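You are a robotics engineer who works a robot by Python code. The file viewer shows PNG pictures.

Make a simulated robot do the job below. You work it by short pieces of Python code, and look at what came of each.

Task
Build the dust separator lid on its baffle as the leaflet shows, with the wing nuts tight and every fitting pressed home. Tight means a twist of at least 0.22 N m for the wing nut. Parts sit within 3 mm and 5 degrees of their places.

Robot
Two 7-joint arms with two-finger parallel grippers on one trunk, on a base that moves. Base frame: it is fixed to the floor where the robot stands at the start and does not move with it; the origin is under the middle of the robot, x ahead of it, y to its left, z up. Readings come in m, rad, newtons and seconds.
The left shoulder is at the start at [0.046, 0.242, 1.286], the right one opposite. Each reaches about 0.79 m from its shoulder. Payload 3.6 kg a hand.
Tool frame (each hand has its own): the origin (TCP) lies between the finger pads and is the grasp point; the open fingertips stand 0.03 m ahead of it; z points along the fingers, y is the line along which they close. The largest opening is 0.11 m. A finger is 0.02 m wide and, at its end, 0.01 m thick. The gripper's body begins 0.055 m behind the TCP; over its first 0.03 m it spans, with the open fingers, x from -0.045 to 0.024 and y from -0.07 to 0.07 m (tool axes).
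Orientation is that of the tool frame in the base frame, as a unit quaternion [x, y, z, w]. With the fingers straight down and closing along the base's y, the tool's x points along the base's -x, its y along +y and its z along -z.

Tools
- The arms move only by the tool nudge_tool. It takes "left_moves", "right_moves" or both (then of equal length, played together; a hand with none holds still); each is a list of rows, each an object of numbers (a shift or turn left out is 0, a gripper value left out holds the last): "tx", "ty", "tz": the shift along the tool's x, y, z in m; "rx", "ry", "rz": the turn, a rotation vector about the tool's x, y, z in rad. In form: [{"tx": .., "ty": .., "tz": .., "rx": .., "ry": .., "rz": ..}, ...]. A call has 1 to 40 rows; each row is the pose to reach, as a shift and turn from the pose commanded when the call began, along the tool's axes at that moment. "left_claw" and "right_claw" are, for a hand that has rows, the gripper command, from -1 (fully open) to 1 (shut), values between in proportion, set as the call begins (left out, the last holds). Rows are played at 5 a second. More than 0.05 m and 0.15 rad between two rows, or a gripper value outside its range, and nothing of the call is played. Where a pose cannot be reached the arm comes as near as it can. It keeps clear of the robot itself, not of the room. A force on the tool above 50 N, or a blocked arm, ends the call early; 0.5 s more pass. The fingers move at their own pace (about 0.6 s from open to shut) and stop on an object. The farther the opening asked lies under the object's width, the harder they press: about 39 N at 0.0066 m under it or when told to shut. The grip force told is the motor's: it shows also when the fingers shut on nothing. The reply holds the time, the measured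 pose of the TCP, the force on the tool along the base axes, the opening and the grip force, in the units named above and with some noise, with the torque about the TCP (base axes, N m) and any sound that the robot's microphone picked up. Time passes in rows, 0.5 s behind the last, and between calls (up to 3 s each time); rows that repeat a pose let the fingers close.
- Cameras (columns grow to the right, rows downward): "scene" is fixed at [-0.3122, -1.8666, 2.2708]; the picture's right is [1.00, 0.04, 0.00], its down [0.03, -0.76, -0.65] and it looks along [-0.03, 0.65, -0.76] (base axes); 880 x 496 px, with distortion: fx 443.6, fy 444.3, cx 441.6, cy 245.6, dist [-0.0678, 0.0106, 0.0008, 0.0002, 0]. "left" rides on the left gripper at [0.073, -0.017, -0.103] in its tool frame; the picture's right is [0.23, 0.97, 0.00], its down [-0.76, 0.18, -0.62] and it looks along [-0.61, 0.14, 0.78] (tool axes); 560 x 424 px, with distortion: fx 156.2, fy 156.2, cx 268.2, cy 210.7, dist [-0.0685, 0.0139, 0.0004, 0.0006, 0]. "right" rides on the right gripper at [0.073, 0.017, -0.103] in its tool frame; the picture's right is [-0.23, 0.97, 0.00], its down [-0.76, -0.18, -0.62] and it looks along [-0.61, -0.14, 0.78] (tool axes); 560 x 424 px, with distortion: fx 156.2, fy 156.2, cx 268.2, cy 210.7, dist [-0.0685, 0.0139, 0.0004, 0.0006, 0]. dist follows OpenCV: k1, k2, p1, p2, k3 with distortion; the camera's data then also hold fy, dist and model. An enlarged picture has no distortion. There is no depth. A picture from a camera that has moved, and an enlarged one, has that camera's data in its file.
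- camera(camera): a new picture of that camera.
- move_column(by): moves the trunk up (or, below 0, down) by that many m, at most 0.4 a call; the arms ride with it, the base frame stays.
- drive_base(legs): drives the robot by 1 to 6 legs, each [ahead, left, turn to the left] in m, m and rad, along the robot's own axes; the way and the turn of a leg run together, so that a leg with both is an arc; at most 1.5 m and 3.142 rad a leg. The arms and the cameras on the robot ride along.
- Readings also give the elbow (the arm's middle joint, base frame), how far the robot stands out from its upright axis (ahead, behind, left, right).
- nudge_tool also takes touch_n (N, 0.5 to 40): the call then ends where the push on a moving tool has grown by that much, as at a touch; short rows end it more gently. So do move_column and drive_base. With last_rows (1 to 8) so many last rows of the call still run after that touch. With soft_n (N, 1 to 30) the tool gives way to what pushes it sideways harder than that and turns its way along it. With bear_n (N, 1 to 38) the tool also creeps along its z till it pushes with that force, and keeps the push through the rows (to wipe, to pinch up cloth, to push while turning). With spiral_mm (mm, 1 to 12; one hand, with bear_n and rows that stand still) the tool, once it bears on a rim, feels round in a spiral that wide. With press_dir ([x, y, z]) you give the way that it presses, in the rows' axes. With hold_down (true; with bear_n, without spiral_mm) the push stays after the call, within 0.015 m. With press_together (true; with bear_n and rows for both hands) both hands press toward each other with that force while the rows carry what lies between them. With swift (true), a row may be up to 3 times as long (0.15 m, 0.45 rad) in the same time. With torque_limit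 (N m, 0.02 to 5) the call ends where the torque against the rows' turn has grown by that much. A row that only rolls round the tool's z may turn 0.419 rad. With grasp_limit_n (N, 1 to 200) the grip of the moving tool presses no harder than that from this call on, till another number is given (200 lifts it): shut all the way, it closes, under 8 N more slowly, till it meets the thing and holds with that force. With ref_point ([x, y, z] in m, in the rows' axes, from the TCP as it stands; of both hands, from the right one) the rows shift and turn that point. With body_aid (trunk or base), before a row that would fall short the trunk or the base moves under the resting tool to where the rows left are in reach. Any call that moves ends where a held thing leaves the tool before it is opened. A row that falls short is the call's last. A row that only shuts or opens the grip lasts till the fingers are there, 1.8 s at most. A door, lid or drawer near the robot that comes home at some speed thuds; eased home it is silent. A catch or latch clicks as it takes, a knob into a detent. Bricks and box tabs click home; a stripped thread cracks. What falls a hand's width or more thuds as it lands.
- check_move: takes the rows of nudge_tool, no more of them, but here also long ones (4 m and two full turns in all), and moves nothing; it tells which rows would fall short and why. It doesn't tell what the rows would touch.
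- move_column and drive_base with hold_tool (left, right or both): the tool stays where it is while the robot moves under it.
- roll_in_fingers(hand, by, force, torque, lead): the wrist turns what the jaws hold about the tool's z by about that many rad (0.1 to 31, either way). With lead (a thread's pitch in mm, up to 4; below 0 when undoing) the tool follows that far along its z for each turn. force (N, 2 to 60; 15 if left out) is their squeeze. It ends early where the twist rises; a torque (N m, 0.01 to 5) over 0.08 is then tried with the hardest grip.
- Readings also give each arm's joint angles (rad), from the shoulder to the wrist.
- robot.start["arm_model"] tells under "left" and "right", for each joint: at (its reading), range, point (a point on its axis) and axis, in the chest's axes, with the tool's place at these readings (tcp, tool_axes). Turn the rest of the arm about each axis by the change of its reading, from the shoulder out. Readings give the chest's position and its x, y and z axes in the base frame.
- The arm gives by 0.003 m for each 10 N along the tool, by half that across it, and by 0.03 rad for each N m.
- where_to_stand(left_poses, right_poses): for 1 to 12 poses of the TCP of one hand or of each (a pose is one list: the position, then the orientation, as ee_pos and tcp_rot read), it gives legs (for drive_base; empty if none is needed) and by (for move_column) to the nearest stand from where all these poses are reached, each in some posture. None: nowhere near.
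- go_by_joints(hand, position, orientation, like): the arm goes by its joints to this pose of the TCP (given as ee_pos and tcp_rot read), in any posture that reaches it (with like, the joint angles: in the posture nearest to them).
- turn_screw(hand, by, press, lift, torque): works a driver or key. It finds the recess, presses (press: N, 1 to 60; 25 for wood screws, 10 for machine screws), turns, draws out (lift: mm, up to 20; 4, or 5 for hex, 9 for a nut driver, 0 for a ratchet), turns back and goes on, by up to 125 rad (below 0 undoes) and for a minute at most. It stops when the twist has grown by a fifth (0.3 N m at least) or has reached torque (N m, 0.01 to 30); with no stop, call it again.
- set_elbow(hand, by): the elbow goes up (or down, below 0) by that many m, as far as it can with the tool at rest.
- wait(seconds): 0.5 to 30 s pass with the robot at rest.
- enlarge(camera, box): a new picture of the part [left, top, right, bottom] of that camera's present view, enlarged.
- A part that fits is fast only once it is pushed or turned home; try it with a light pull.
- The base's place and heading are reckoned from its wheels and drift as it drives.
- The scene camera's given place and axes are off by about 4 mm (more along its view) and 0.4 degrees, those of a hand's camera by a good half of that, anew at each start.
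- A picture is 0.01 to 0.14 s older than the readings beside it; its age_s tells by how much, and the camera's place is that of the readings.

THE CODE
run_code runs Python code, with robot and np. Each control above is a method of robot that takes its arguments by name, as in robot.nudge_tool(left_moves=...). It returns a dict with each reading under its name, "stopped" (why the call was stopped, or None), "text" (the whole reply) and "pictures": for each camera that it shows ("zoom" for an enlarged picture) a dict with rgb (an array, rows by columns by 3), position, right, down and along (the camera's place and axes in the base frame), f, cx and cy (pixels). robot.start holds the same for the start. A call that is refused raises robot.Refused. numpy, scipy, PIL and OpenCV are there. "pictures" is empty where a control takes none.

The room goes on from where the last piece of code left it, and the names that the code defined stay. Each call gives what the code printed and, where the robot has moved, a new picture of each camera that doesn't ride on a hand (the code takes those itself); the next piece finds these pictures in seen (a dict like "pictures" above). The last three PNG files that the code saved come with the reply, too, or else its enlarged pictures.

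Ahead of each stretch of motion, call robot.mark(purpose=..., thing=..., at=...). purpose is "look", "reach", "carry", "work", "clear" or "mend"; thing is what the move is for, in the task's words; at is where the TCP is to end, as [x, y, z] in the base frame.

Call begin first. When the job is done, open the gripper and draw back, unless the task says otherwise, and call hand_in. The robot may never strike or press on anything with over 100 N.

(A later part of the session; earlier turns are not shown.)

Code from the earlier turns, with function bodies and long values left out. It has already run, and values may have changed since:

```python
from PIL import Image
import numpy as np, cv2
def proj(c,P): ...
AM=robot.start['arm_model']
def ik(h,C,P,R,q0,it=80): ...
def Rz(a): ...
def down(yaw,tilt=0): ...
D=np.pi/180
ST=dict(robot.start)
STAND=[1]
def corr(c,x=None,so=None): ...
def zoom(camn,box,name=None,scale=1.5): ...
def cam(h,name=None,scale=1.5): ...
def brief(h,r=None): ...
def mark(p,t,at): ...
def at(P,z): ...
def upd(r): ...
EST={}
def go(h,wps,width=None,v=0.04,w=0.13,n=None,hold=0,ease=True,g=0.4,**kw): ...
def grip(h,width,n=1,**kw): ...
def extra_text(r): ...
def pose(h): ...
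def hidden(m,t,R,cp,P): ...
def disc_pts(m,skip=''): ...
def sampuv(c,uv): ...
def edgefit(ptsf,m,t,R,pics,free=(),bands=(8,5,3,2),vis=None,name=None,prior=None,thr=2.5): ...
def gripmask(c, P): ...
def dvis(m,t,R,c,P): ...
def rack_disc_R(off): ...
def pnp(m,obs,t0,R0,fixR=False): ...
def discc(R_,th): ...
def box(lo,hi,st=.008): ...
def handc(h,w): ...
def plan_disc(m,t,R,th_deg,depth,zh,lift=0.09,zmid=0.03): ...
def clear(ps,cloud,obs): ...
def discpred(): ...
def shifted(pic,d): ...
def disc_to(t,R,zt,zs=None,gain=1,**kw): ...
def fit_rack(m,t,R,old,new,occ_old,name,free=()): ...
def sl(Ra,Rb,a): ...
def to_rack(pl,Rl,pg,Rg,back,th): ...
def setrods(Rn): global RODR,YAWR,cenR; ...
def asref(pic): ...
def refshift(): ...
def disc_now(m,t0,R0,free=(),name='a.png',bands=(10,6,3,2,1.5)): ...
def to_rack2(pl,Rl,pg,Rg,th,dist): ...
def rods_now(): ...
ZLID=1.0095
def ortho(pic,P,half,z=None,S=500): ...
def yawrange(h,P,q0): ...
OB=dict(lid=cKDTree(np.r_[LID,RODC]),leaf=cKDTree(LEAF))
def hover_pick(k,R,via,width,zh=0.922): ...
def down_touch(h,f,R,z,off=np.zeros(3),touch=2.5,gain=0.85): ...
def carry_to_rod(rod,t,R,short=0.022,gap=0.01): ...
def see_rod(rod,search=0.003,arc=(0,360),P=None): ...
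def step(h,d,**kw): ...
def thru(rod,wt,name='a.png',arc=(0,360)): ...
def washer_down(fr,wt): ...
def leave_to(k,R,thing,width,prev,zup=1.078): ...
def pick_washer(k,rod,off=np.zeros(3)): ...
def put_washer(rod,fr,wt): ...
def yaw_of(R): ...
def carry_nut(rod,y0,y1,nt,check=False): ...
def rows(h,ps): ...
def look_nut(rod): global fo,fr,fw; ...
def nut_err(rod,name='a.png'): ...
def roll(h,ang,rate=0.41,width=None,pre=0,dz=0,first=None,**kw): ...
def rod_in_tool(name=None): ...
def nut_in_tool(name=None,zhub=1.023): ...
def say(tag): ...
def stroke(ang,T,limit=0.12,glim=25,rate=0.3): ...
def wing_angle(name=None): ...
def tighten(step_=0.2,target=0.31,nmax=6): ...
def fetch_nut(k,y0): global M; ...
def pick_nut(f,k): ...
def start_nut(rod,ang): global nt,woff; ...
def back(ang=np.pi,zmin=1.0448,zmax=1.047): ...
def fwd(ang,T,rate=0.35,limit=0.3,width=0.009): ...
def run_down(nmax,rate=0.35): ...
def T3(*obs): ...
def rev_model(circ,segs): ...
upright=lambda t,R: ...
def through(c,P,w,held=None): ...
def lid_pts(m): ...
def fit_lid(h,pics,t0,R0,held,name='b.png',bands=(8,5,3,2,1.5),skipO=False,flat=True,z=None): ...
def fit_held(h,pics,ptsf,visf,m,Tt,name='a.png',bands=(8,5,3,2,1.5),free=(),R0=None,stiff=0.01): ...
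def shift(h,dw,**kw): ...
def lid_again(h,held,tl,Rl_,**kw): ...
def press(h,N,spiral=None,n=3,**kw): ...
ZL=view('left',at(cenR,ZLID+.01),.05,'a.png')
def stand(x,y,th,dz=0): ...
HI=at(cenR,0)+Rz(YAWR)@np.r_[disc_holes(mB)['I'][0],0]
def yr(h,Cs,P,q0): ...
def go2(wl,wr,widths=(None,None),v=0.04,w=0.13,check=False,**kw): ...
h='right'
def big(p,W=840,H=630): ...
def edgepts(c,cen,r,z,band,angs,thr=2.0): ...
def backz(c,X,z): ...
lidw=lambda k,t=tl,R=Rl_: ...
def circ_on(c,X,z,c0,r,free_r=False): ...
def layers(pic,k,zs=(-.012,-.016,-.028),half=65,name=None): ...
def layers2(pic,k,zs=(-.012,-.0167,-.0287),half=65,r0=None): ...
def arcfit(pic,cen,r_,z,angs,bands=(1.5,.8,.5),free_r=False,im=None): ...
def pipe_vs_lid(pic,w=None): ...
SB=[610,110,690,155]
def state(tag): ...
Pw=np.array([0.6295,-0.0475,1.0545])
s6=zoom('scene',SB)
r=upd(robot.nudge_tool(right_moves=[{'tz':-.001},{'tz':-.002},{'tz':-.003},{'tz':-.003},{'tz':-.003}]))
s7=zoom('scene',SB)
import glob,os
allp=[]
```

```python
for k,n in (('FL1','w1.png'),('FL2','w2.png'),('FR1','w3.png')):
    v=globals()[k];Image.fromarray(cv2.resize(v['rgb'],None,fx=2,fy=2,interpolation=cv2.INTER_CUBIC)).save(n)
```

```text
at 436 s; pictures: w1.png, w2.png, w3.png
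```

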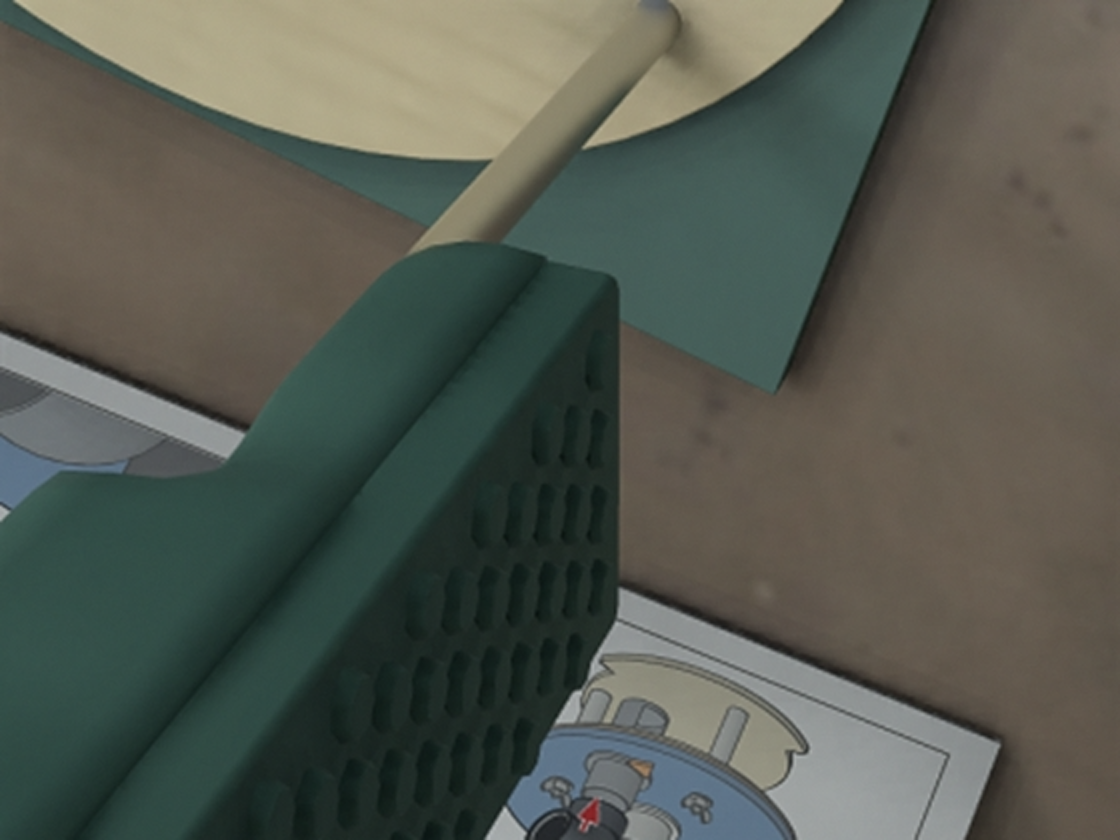

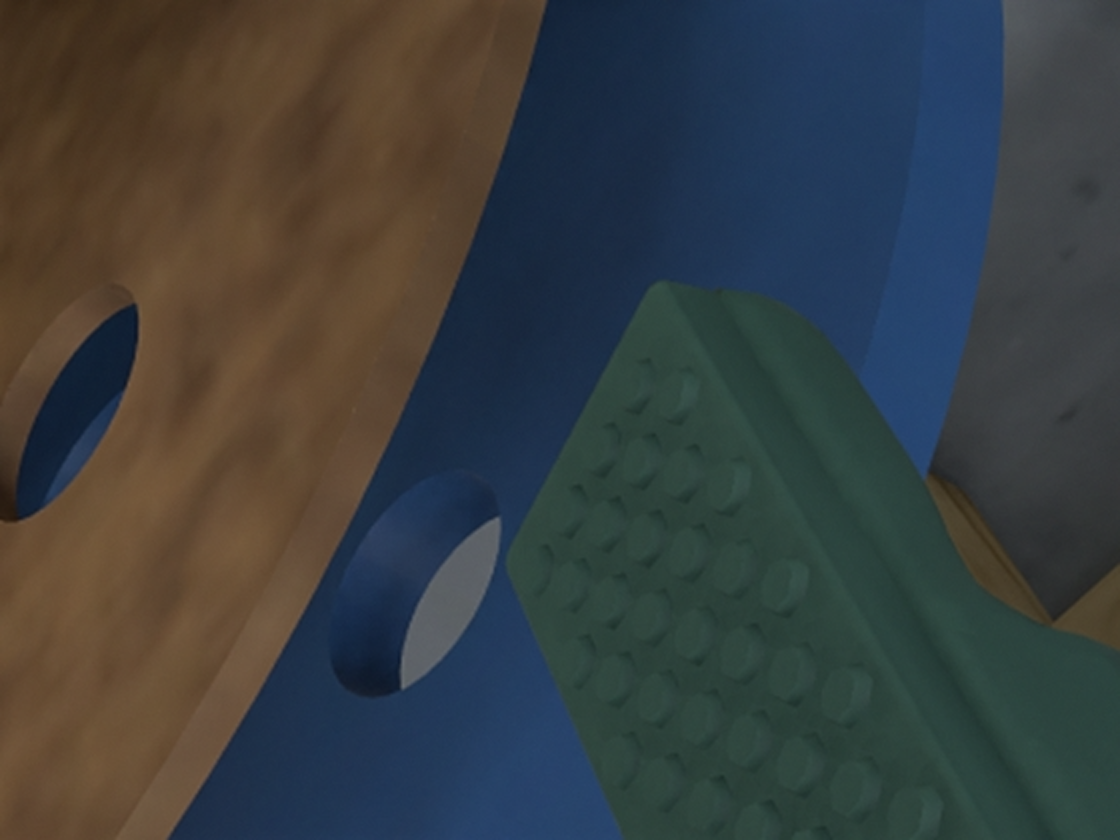

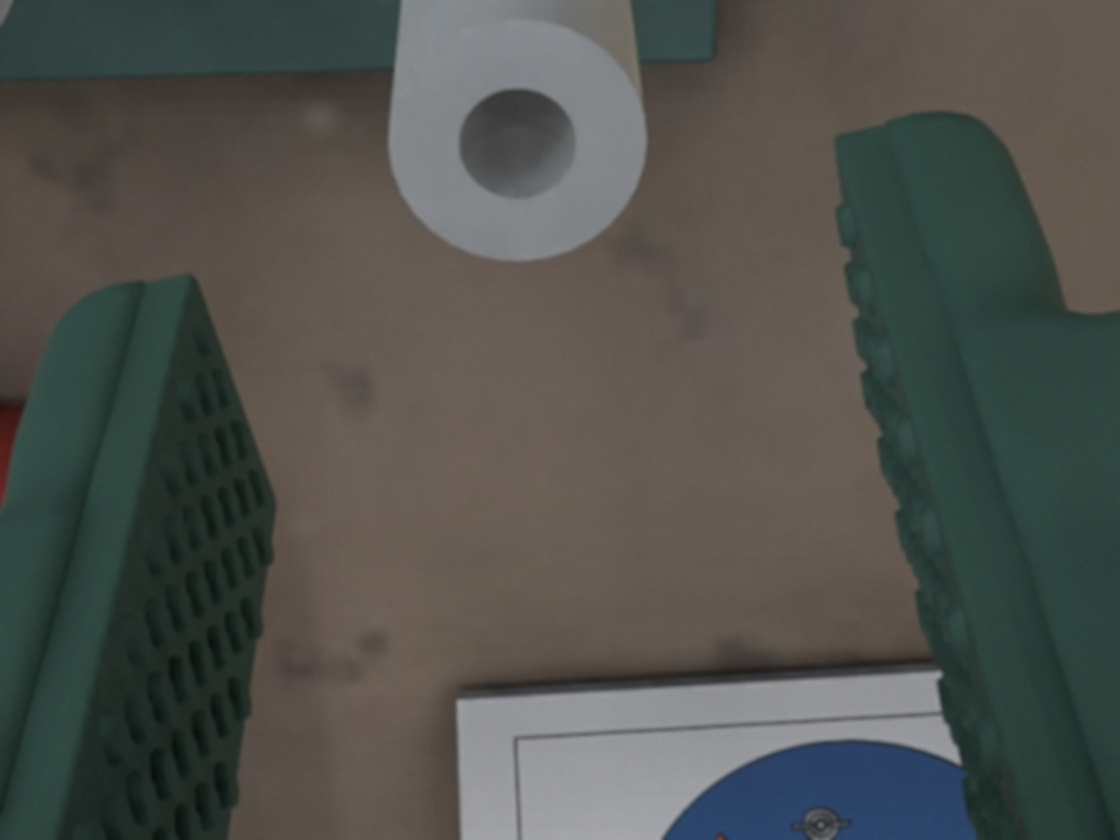

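```python
mark('mend','white outlet pipe',at(Pw,1.047))
def probe(dz,n=3):
    r=upd(robot.nudge_tool(**{h+'_moves':[{'tz':dz}]*n}));EST.clear()
    s=[l for l in r['text'].split('\n') if 'heard' in l];print('t',r['time_s'],'z',r[h+'_ee_pos'][2],'F',r[h+'_mean force'],'M',r[h+'_moment'],s);return r
for dz in (.0015,.001,.0006,.0005,.0005,.0005,.0005):
    r=probe(dz)
    if 'snap' in r['text']: break
s8=zoom('scene',SB);pipe_vs_lid(s8);
```

```text
t 436.3 z 1.05 F [1.64, 0.35, -0.17] M [-0.01, -0.09, 0.0] []
t 437.0 z 1.0492 F [1.59, -0.19, -0.03] M [-0.03, -0.08, -0.04] []
t 437.7 z 1.0485 F [1.94, -0.74, -0.18] M [0.01, -0.08, -0.02] []
t 438.4 z 1.0483 F [1.65, -0.9, 1.29] M [-0.02, -0.1, -0.01] ['heard: snap']
  I [ 581.46 -125.83] e 0.068 n 120
  P [592.5   29.39] e 0.069 n 120
  collar [629.44 -47.07] e 0.074 n 58
  top_in [629.5  -47.24] e 0.096 n 70
  top-collar mm [ 0.05 -0.17]
at 438 s; pictures: scene, 1025_zoom.png
```

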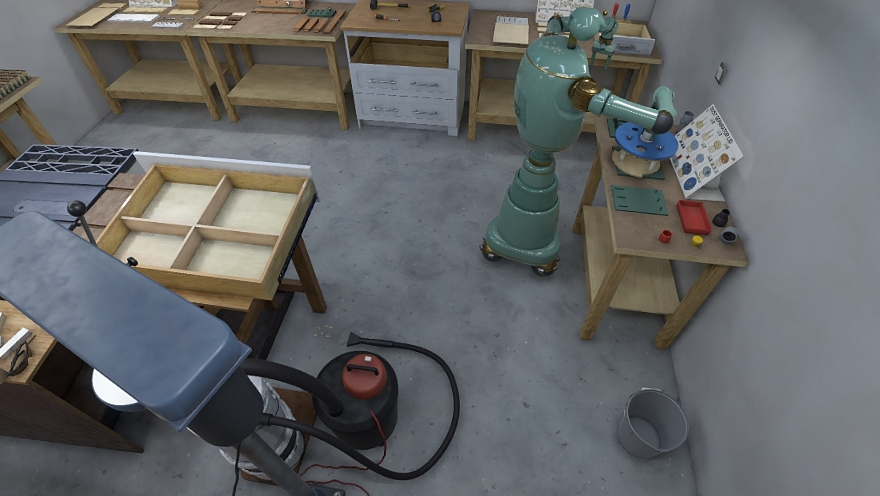

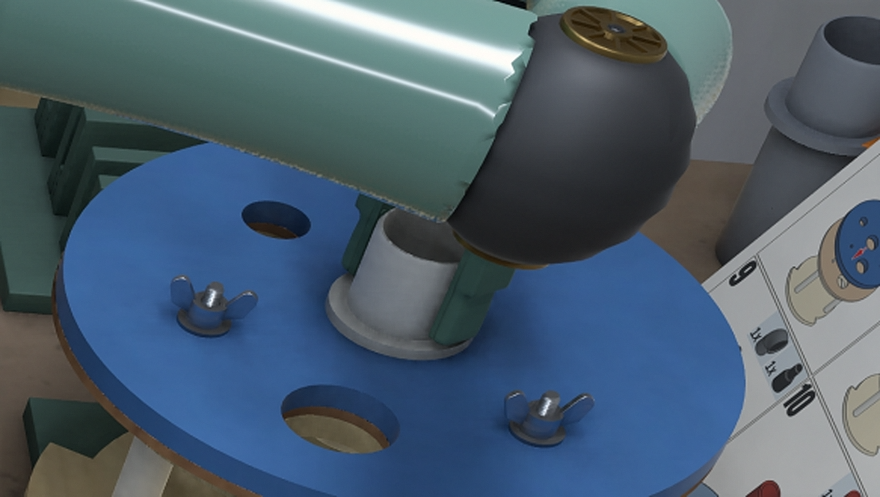

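```python
for dz in (-.0004,-.0004,-.0004,-.0005,-.0007):
    r=probe(dz)
    if 'pop' in r['text']: break
s9=zoom('scene',SB);pipe_vs_lid(s9);
```

```text
t 439.1 z 1.0483 F [2.2, -1.41, 0.92] M [0.03, -0.01, -0.02] []
t 439.8 z 1.0483 F [-0.62, -0.42, -0.84] M [0.0, -0.02, 0.03] []
t 440.5 z 1.0483 F [-1.6, -0.75, -2.22] M [-0.02, 0.0, 0.02] []
t 441.2 z 1.0483 F [-1.58, -0.62, -2.25] M [-0.01, -0.03, 0.01] []
t 441.9 z 1.0483 F [-2.54, -0.14, -5.07] M [0.0, -0.02, -0.01] []
  I [ 581.58 -125.82] e 0.066 n 120
  P [592.62  29.43] e 0.059 n 120
  collar [629.53 -47.02] e 0.076 n 59
  top_in [629.62 -47.25] e 0.126 n 69
  top-collar mm [ 0.09 -0.23]
at 442 s; pictures: scene, 1032_zoom.png
```

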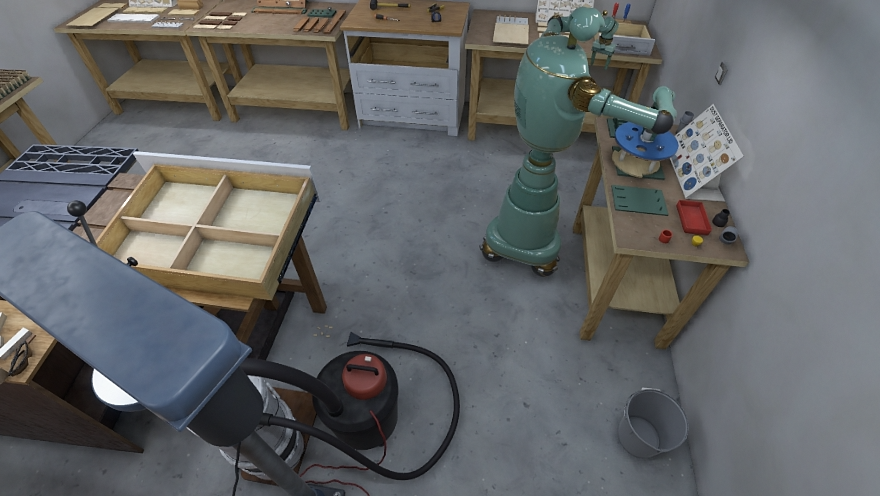

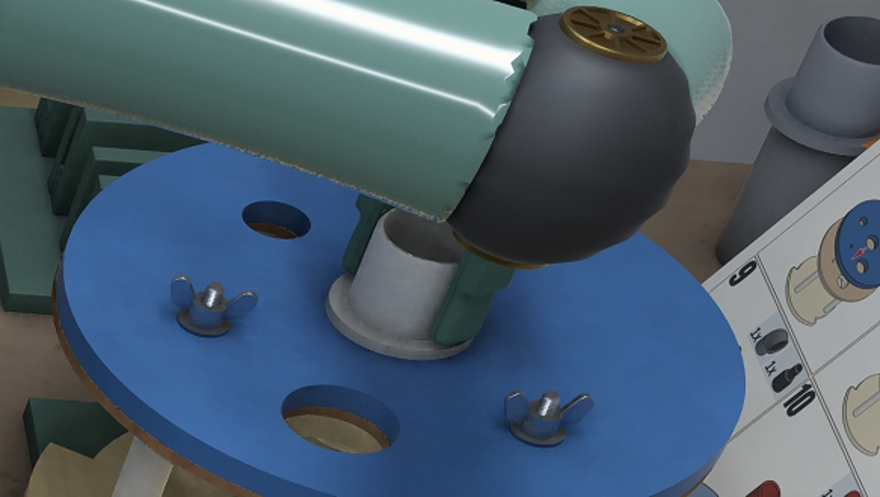

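```python
cz_=corr(ZL);O0=np.array([0.6289,-0.0477]);camxy=cz_['position'][:2];a0=np.arctan2(*(camxy-O0)[::-1])
def zfit(c,cen,r_,z0,angs,band,im=None):
    z=z0
    for b in (band,band/2,2):
        P=np.c_[cen[0]+r_*np.cos(angs),cen[1]+r_*np.sin(angs),np.full(len(angs),z)];uv=proj(c,P);Hh,Ww=c['rgb'].shape[:2]
        ok=(uv[:,0]>8)&(uv[:,0]<Ww-9)&(uv[:,1]>8)&(uv[:,1]<Hh-9)
        X=edgepts(c,cen,r_,z,b,angs[ok],2.0)
        def f(x):
            A=np.linspace(angs.min()-.2,angs.max()+.2,3000);U=proj(c,np.c_[cen[0]+r_*np.cos(A),cen[1]+r_*np.sin(A),np.full(len(A),x[0])]);return np.linalg.norm(X[:,None]-U[None],axis=-1).min(1)
        zz=np.arange(z-.002,z+.002,.00004);e=[np.median(f([q])) for q in zz];z=zz[int(np.argmin(e))]
    if im is not None:
        for x in X: cv2.circle(im,(int(round(2*x[0]+.5)),int(round(2*x[1]+.5))),1,(255,0,0),-1)
    return round(float(z),5),round(float(min(e)),2),len(X)
im=cv2.resize(ZL['rgb'],None,fx=2,fy=2,interpolation=cv2.INTER_CUBIC);AA=lambda a,b,n=60:a0+np.radians(np.linspace(a,b,n))
print('lid near top',zfit(cz_,O0,.1495,ZLID,AA(-20,20),10,im))
print('lid near bottom',zfit(cz_,O0,.1495,ZLID-.012,AA(-20,20),10,im))
print('lid far',zfit(cz_,O0,.1495,ZLID,AA(140,220,120),8,im))
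Pc=np.array([0.5920,0.0290]);print('hole P',zfit(cz_,Pc,.0156,ZLID,AA(0,360,100),5,im))
Oc=O0+[.0004,0]
print('collar top near',zfit(cz_,Oc,.033,ZLID+.005,AA(-60,60),5,im));print('collar bottom near',zfit(cz_,Oc,.033,ZLID,AA(-60,60),6,im))
Image.fromarray(im).save('a.png')
```

```text
lid near top (1.00986, 0.6, 31)
lid near bottom (0.99806, 0.5, 20)
lid far (1.00906, 0.15, 21)
hole P (1.00978, 0.2, 59)
collar top near (1.0155, 0.24, 58)
collar bottom near (1.00958, 0.4, 49)
at 442 s; pictures: a.png
```

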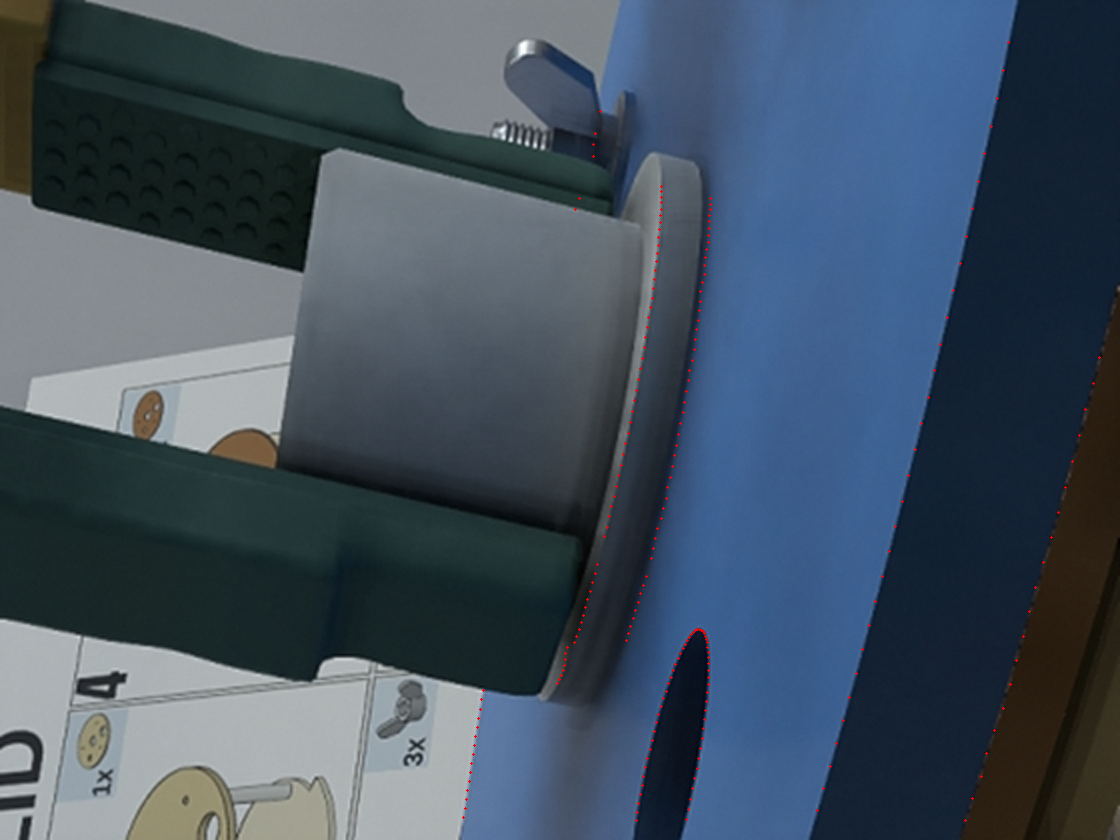

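```python
crop=ZL['rgb'][60:220,280:400].astype(float);crop=(crop-crop.min())/(crop.max()-crop.min())*255
im=cv2.resize(crop.astype(np.uint8),None,fx=7,fy=7,interpolation=cv2.INTER_CUBIC);im2=im.copy()
for z,col in ((1.0096,(255,0,0)),(1.0106,(0,255,0)),(1.0156,(255,255,0))):
    A=AA(-100,100,50);U=proj(cz_,np.c_[Oc[0]+.033*np.cos(A),Oc[1]+.033*np.sin(A),np.full(len(A),z)])
    for u in U: cv2.circle(im2,(int((u[0]-280+.5)*7),int((u[1]-60+.5)*7)),2,col,-1)
Image.fromarray(np.hstack([im,im2])).save('a.png')
# height of the pipe's top rim in that picture
print('top near',zfit(cz_,Oc,.025,1.055,AA(-50,20),8))
for nm in ('S0',): print(nm,globals()[nm]['rgb'].shape)
```

```text
top near (1.05532, 0.2, 41)
S0 (496, 880, 3)
at 442 s; pictures: a.png
```

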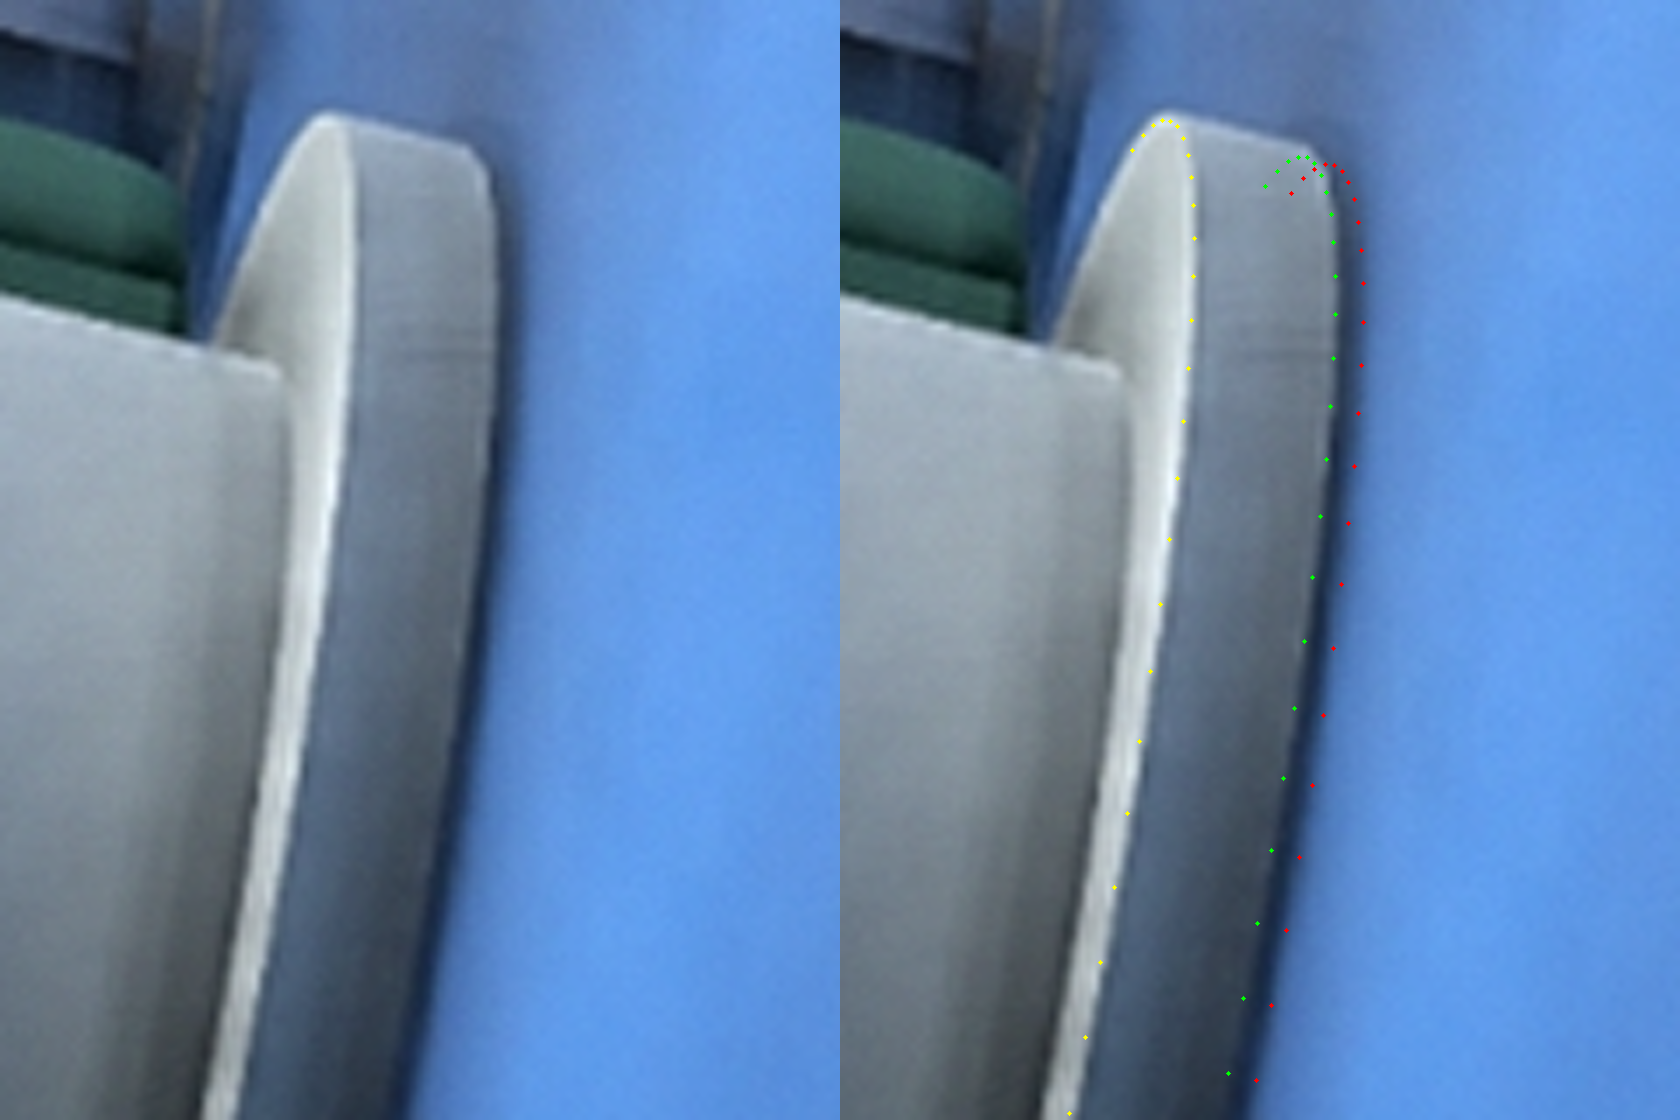

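```python
mark('mend','white outlet pipe',at(Pw,1.0485))
r=probe(.0014,2)
r=grip(h,0.056,n=2)
s10=zoom('scene',SB);pipe_vs_lid(s10);
```

```text
Traceback (most recent call last):
  File "code132", line 2, in <module>
    r=probe(.0014,2)
  File "code128", line 4, in probe
    s=[l for l in r['text'].split('\n') if 'heard' in l];print('t',r['time_s'],'z',r[h+'_ee_pos'][2],'F',r[h+'_mean force'],'M',r[h+'_moment'],s);return r
                                                                                                         ~^^^^^^^^^^^^^^^^^
KeyError: 'right_mean force'
at 442 s; pictures: scene
```

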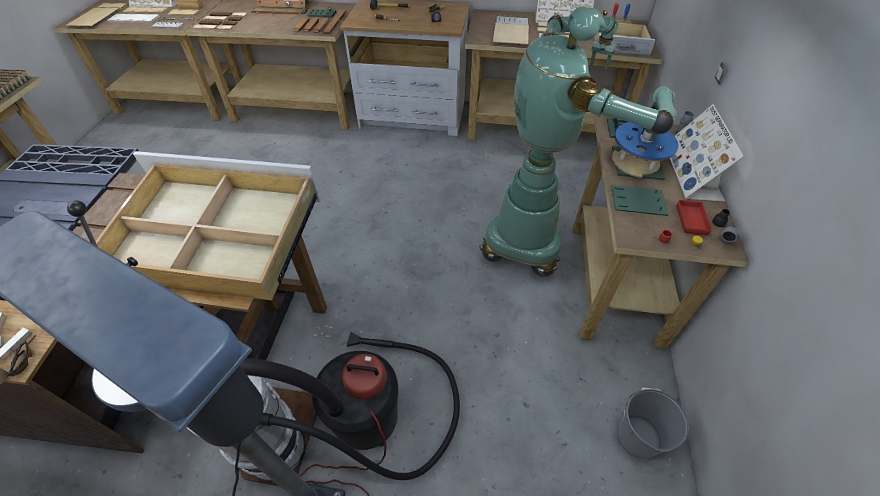

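```python
print(ST['text'].split('\n')[-3:],ST['right_wrist_force'])
def probe(dz=0,n=3,dw=None,**kw):
    d=np.array([0,0,dz],float)
    if dw is not None: d=d+pose(h)[1].T@np.array(dw,float)
    r=upd(robot.nudge_tool(**{h+'_moves':[{'tx':float(d[0]),'ty':float(d[1]),'tz':float(d[2])}]*n},**kw));EST.clear()
    s=[l for l in r['text'].split('\n') if 'heard' in l];print('t',r['time_s'],'p',r[h+'_ee_pos'],'F',r.get(h+'_mean force'),r[h+'_wrist_force'],'M',r[h+'_moment'],s,r.get('stopped'));return r
r=grip(h,0.056,n=2)
s10=zoom('scene',SB);pipe_vs_lid(s10);
```

```text
['stands out: [0.507, 0.301, 0.6, 0.486]', 'chest position: [0.1766, 0.0522, 1.3028]', 'chest axes: [[0.9825, 0.1753, -0.0637], [-0.1757, 0.9845, 0.0], [0.0627, 0.0112, 0.998]]'] [-1.9, -1.3, -1.7]
right t 443.2 p [ 0.6298 -0.0472  1.049 ] z [-0.002 -0.001 -1.   ] yaw 24.9 w 0.0563 grip 0.1 F [-0.4, 0.1, -0.2] M [0.01, 0.01, 0.01] q [ 1.54  0.7  -1.65  1.8   2.01 -1.75  1.39]
  I [ 581.59 -125.83] e 0.070 n 120
  P [592.64  29.4 ] e 0.066 n 120
  collar [629.52 -47.09] e 0.103 n 56
  top_in [629.63 -47.24] e 0.102 n 73
  top-collar mm [ 0.11 -0.15]
at 443 s; pictures: scene, 1038_zoom.png
```

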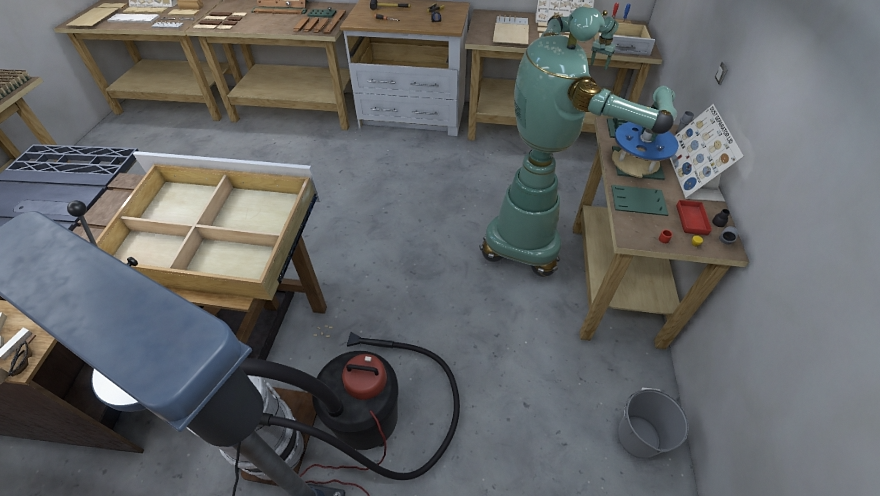

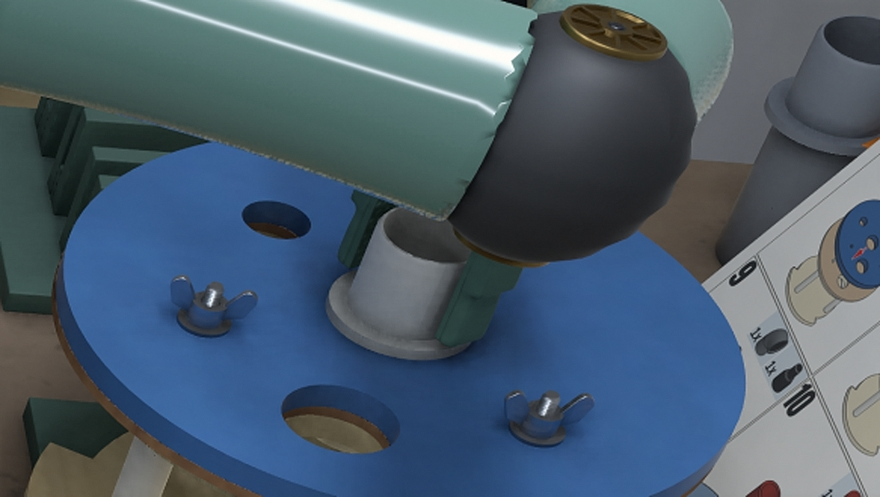

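```python
r=upd(robot.wait(seconds=1.5));extra_text(r);brief(h)
```

```text
right t 444.7 p [ 0.6296 -0.0473  1.0487] z [-0.002 -0.001 -1.   ] yaw 24.9 w 0.0563 grip 0.0 F [-0.2, 0.1, 0.2] M [0.04, 0.01, 0.02] q [ 1.54  0.7  -1.65  1.8   2.01 -1.75  1.39]
at 445 s; pictures: scene
```

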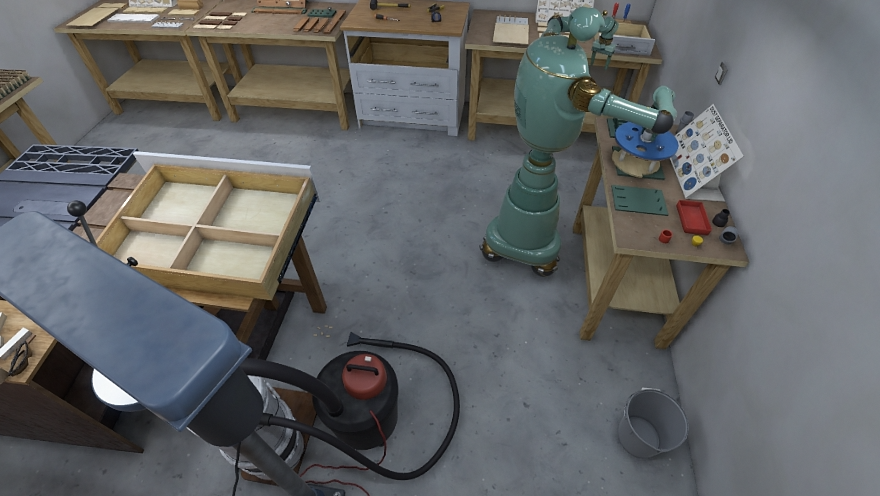

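```python
mark('work','white outlet pipe',at(Pw,1.0445))
r=go(h,[(at(Pw,1.0445),down(25*D))],n=2,hold=6,bear_n=25,hold_down=True)
s11=zoom('scene',SB);pipe_vs_lid(s11)
mark('clear','white outlet pipe',at(Pw,1.10))
r=go(h,[(at(Pw,1.10),down(25*D))],v=0.015)
st5=state('after firm press')
```

```text
right t 446.5 p [ 0.6298 -0.0471  1.0443] z [ 0.008  0.003 -1.   ] yaw 25.0 w 0.0563 grip 0.0 F [-0.5, -4.1, 24.8] M [-0.02, 0.11, -0.03] q [ 1.53  0.7  -1.65  1.8   1.99 -1.74  1.38]
  I [ 581.6 -125.8] e 0.077 n 120
  P [592.62  29.35] e 0.071 n 120
  collar [629.49 -47.06] e 0.083 n 47
  top_in [629.58 -47.23] e 0.119 n 68
  top-collar mm [ 0.09 -0.17]
right t 448.0 p [ 0.6309 -0.0475  1.0894] z [-0.007  0.    -1.   ] yaw 24.9 w 0.0563 grip 0.1 F [0.1, 0.1, 0.9] M [-0.01, -0.01, -0.03] q [ 1.64  0.71 -1.64  1.82  2.13 -1.82  1.42]
== after firm press
I t 448.0 top [ 0.5823 -0.1263] e 0.054mm n 116 px/mm 5.2
   z -0.012 off mm [-0.03  0.04] e 0.050 n 66
   z -0.0167 off mm [-0.56  0.02] e 0.047 n 66
   z -0.0287 off mm [ 0.58 -0.17] e 0.041 n 66
P t 448.0 top [0.5934 0.0286] e 0.029mm n 120 px/mm 6.1
   z -0.012 off mm [0.04 0.07] e 0.039 n 62
   z -0.0167 off mm [-0.63  0.04] e 0.036 n 66
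   z -0.0287 off mm [ 0.65 -0.16] e 0.038 n 66
  I [ 582.21 -126.26] e 0.065 n 108
  P [593.38  28.55] e 0.196 n 120
  collar [629.89 -48.22] e 0.080 n 64
  top_in [629.54 -48.33] e 0.122 n 94
  top-collar mm [-0.35 -0.11]
  I [ 581.6  -125.81] e 0.066 n 120
  P [592.61  29.38] e 0.074 n 120
  collar [629.56 -47.08] e 0.065 n 67
  top_in [629.59 -47.3 ] e 0.130 n 85
  top-collar mm [ 0.03 -0.22]
at 448 s; pictures: scene, a.png
```

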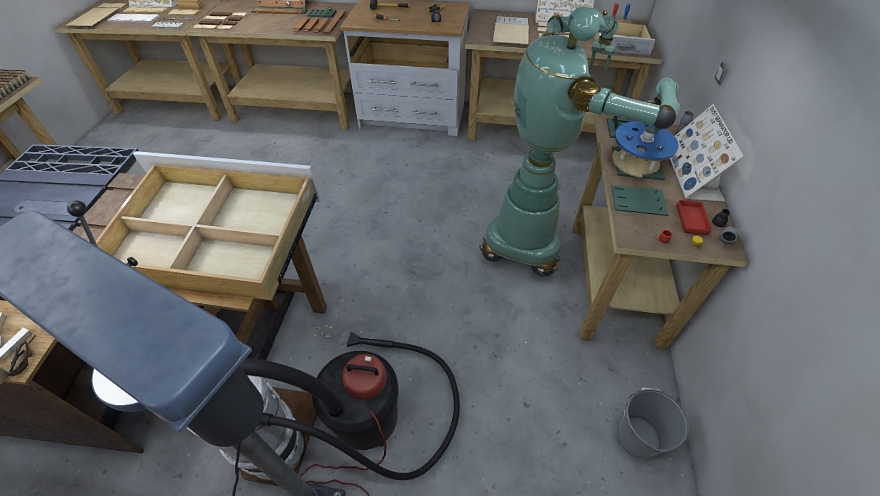

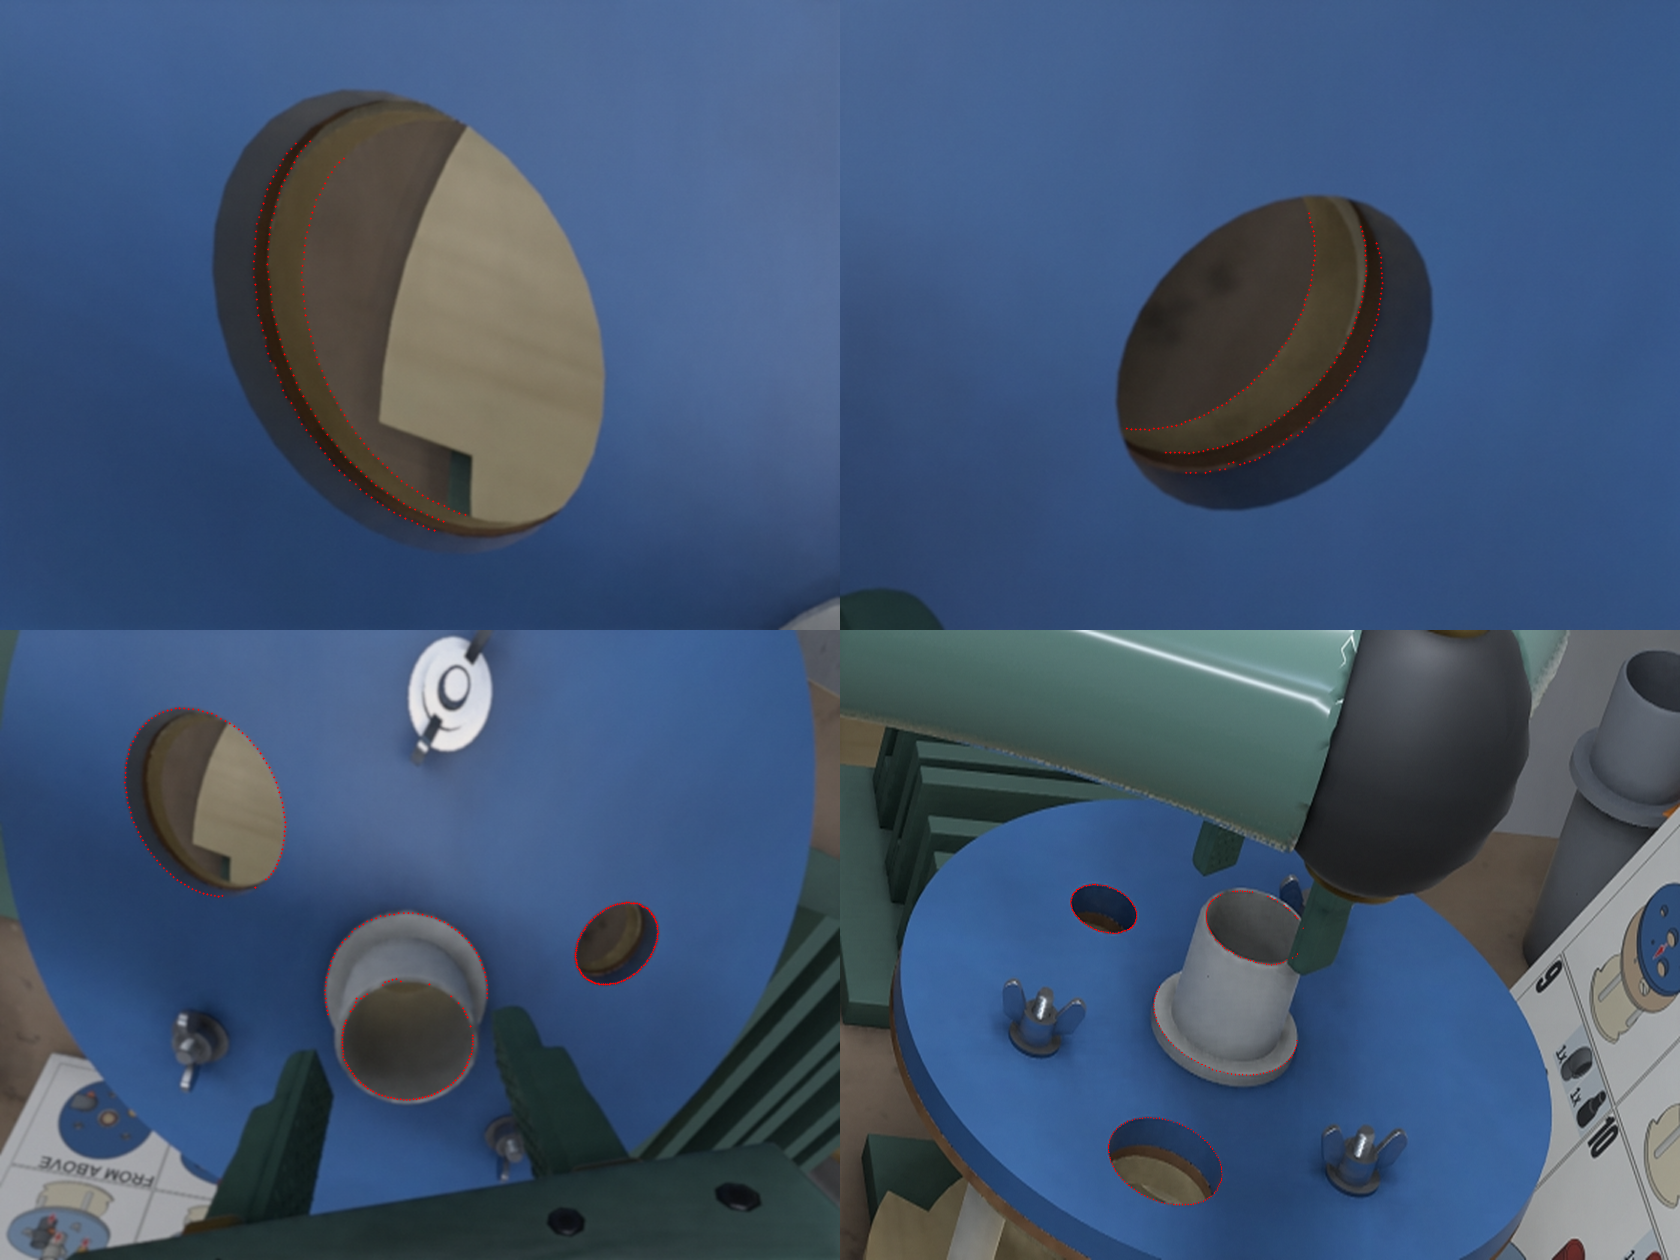

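```python
C2=stand(0.235,0.08,-35*D);q=np.array(ST['left_joint angles']);print(q,np.array(AM['left']['range']).round(2).tolist())
PI=np.array([0.947,0.225,0.981])
for y0 in (0,15,30):
    qq=q.copy();print('pick yaw',y0)
    for P,yw in [((0.73,0.14,1.151),10),(at(PI,1.07),y0),(PI,y0),(at(PI,1.05),y0),((0.85,0.2,1.15),y0-20),((0.72,0.08,1.21),y0-60),((0.60,-0.08,1.21),y0-110),(at(HI,1.15),y0-129),(at(HI,1.046),y0-129)]:
        qq,e,el=ik('left',C2,P,down(yw*D),qq);print('  ',np.round(P,3),yw,'e %.4f'%e,qq.round(2),el.round(2),clear([(np.array(P),down(yw*D))],handc('left',.07),OB))
```

```text
[ 1.363  1.239 -1.121  2.086  2.379 -2.222  2.405] [[-1.15, 2.97], [-0.4, 2.57], [-2.57, 2.57], [0.03, 2.51], [-2.86, 2.86], [-2.86, 2.86], [-3.0, 3.0]]
pick yaw 0
   [0.73  0.14  1.151] 10 e 0.0001 [ 1.9   1.27 -1.68  2.13  2.39 -2.03  2.32] [0.67 0.42 1.31] {'lid': 0.114, 'leaf': 0.185, 'rack': 0.186}
   [0.947 0.225 1.07 ] 0 e 0.0000 [ 1.46  1.1  -1.36  1.14  2.09 -1.92  1.26] [0.7  0.37 1.26] {'lid': 0.228, 'leaf': 0.052, 'rack': 0.191}
   [0.947 0.225 0.981] 0 e 0.0000 [ 1.19  1.03 -1.19  1.05  1.91 -1.73  1.13] [0.7  0.36 1.21] {'lid': 0.182, 'leaf': 0.041, 'rack': 0.155}
   [0.947 0.225 1.05 ] 0 e 0.0000 [ 1.31  1.08 -1.18  1.13  2.02 -1.93  1.26] [0.7  0.37 1.24] {'lid': 0.216, 'leaf': 0.045, 'rack': 0.181}
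   [0.85 0.2  1.15] -20 e 0.0001 [ 1.69  1.29 -1.46  1.68  2.34 -2.14  1.39] [0.67 0.42 1.3 ] {'lid': 0.176, 'leaf': 0.115, 'rack': 0.194}
   [0.72 0.08 1.21] -60 e 0.0001 [ 2.06  1.04 -1.7   2.01  2.57 -2.09  1.24] [0.69 0.37 1.36] {'lid': 0.147, 'leaf': 0.199, 'rack': 0.248}
   [ 0.6  -0.08  1.21] -110 e 0.0001 [ 1.98  0.47 -1.6   1.89  2.53 -1.95  0.75] [0.7  0.19 1.38] {'lid': 0.124, 'leaf': 0.292, 'rack': 0.333}
   [ 0.581 -0.126  1.15 ] -129 e 0.0000 [ 1.8   0.32 -1.58  1.8   2.35 -1.91  0.46] [0.7  0.14 1.33] {'lid': 0.081, 'leaf': 0.281, 'rack': 0.32}
   [ 0.581 -0.126  1.046] -129 e 0.0000 [ 1.57  0.32 -1.64  1.81  2.04 -1.8   0.41] [0.7  0.14 1.26] {'lid': 0.007, 'leaf': 0.23, 'rack': 0.272}
pick yaw 15
   [0.73  0.14  1.151] 10 e 0.0001 [ 1.9   1.27 -1.68  2.13  2.39 -2.03  2.32] [0.67 0.42 1.31] {'lid': 0.114, 'leaf': 0.185, 'rack': 0.186}
   [0.947 0.225 1.07 ] 15 e 0.0000 [ 1.47  1.1  -1.37  1.14  2.1  -1.91  1.52] [0.7  0.37 1.26] {'lid': 0.222, 'leaf': 0.052, 'rack': 0.182}
   [0.947 0.225 0.981] 15 e 0.0000 [ 1.19  1.03 -1.2   1.05  1.91 -1.73  1.39] [0.7  0.36 1.22] {'lid': 0.175, 'leaf': 0.038, 'rack': 0.147}
   [0.947 0.225 1.05 ] 15 e 0.0000 [ 1.32  1.08 -1.19  1.13  2.02 -1.93  1.52] [0.7  0.37 1.24] {'lid': 0.209, 'leaf': 0.046, 'rack': 0.172}
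   [0.85 0.2  1.15] -5 e 0.0001 [ 1.71  1.29 -1.48  1.68  2.34 -2.13  1.65] [0.67 0.42 1.3 ] {'lid': 0.179, 'leaf': 0.106, 'rack': 0.198}
   [0.72 0.08 1.21] -45 e 0.0001 [ 2.07  1.04 -1.71  2.01  2.57 -2.08  1.5 ] [0.69 0.37 1.36] {'lid': 0.146, 'leaf': 0.205, 'rack': 0.247}
   [ 0.6  -0.08  1.21] -95 e 0.0001 [ 1.99  0.47 -1.6   1.89  2.53 -1.94  1.  ] [0.7  0.19 1.38] {'lid': 0.124, 'leaf': 0.292, 'rack': 0.339}
   [ 0.581 -0.126  1.15 ] -114 e 0.0000 [ 1.8   0.32 -1.58  1.8   2.35 -1.91  0.72] [0.7  0.14 1.33] {'lid': 0.087, 'leaf': 0.277, 'rack': 0.328}
   [ 0.581 -0.126  1.046] -114 e 0.0000 [ 1.57  0.32 -1.64  1.81  2.04 -1.8   0.68] [0.7  0.14 1.26] {'lid': 0.007, 'leaf': 0.227, 'rack': 0.275}
pick yaw 30
   [0.73  0.14  1.151] 10 e 0.0001 [ 1.9   1.27 -1.68  2.13  2.39 -2.03  2.32] [0.67 0.42 1.31] {'lid': 0.114, 'leaf': 0.185, 'rack': 0.186}
   [0.947 0.225 1.07 ] 30 e 0.0000 [ 1.48  1.1  -1.4   1.14  2.1  -1.9   1.78] [0.7  0.37 1.26] {'lid': 0.223, 'leaf': 0.049, 'rack': 0.175}
   [0.947 0.225 0.981] 30 e 0.0000 [ 1.2   1.03 -1.22  1.05  1.92 -1.72  1.65] [0.7  0.36 1.22] {'lid': 0.176, 'leaf': 0.042, 'rack': 0.136}
   [0.947 0.225 1.05 ] 30 e 0.0000 [ 1.33  1.08 -1.21  1.13  2.03 -1.92  1.77] [0.7  0.37 1.24] {'lid': 0.21, 'leaf': 0.042, 'rack': 0.164}
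   [0.85 0.2  1.15] 10 e 0.0001 [ 1.73  1.29 -1.51  1.68  2.34 -2.12  1.91] [0.67 0.42 1.3 ] {'lid': 0.185, 'leaf': 0.099, 'rack': 0.194}
   [0.72 0.08 1.21] -30 e 0.0001 [ 2.09  1.04 -1.73  2.01  2.57 -2.07  1.75] [0.69 0.37 1.36] {'lid': 0.146, 'leaf': 0.212, 'rack': 0.247}
   [ 0.6  -0.08  1.21] -80 e 0.0001 [ 1.99  0.47 -1.6   1.89  2.53 -1.94  1.26] [0.7  0.19 1.38] {'lid': 0.124, 'leaf': 0.292, 'rack': 0.332}
   [ 0.581 -0.126  1.15 ] -99 e 0.0000 [ 1.8   0.32 -1.58  1.8   2.35 -1.91  0.98] [0.7  0.14 1.34] {'lid': 0.081, 'leaf': 0.277, 'rack': 0.337}
   [ 0.581 -0.126  1.046] -99 e 0.0000 [ 1.57  0.32 -1.64  1.81  2.04 -1.8   0.94] [0.7  0.14 1.26] {'lid': 0.007, 'leaf': 0.226, 'rack': 0.278}
at 448 s; pictures: none, as the robot has not moved
```

```python
def leg_to(x,y,th):
    x0,y0,t0=ST['robot x, y, heading'];d=(Rz(-t0)@[x-x0,y-y0,0])[:2];a=th-t0
    V=np.eye(2) if abs(a)<1e-6 else np.array([[np.sin(a),-(1-np.cos(a))],[1-np.cos(a),np.sin(a)]])/a
    v=np.linalg.solve(V,d);return [float(v[0]),float(v[1]),float(a)]
mark('clear','white outlet pipe',[0.575,-0.06,1.19])
go('right',[(np.array([0.625,-0.048,1.125]),down(25*D)),(np.array([0.575,-0.06,1.19]),down(25*D))],v=0.04)
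lg=leg_to(0.235,0.08,-35*D);print(lg)
mark('reach','grey inlet pipe',[0.73,0.14,1.151])
r=upd(robot.drive_base(legs=[lg]));EST.clear();STAND[0]=2;extra_text(r);brief('left');brief('right');print(r['robot x, y, heading'],r.get('stopped'))
cl=cam('left','w1.png');cr=cam('right','w2.png')
```

```text
right t 449.2 p [ 0.5729 -0.0597  1.1904] z [ 0.004 -0.008 -1.   ] yaw 25.0 w 0.0563 grip 0.1 F [0.1, -0.8, -0.4] M [-0.02, 0.02, -0.04] q [ 1.93  0.79 -1.66  2.04  2.44 -1.94  1.61]
[0.07220706291294571, 0.04794261168398289, -0.7858652381980153]
left t 451.9 p [0.7367 0.143  1.1509] z [ 0.003  0.002 -1.   ] yaw 10.2 w 0.0702 grip 0.0 F [0.0, 0.4, -0.8] M [0.0, 0.01, 0.01] q [ 1.37  1.23 -1.13  2.09  2.38 -2.23  2.42]
right t 451.9 p [ 0.4537 -0.2933  1.1898] z [-0.004 -0.007 -1.   ] yaw -19.8 w 0.0563 grip 0.0 F [-0.5, 0.0, 1.0] M [0.02, -0.01, -0.04] q [ 1.93  0.79 -1.66  2.04  2.44 -1.94  1.61]
[0.232, 0.0809, -0.602] None
at 452 s; pictures: scene, w1.png, w2.png
```

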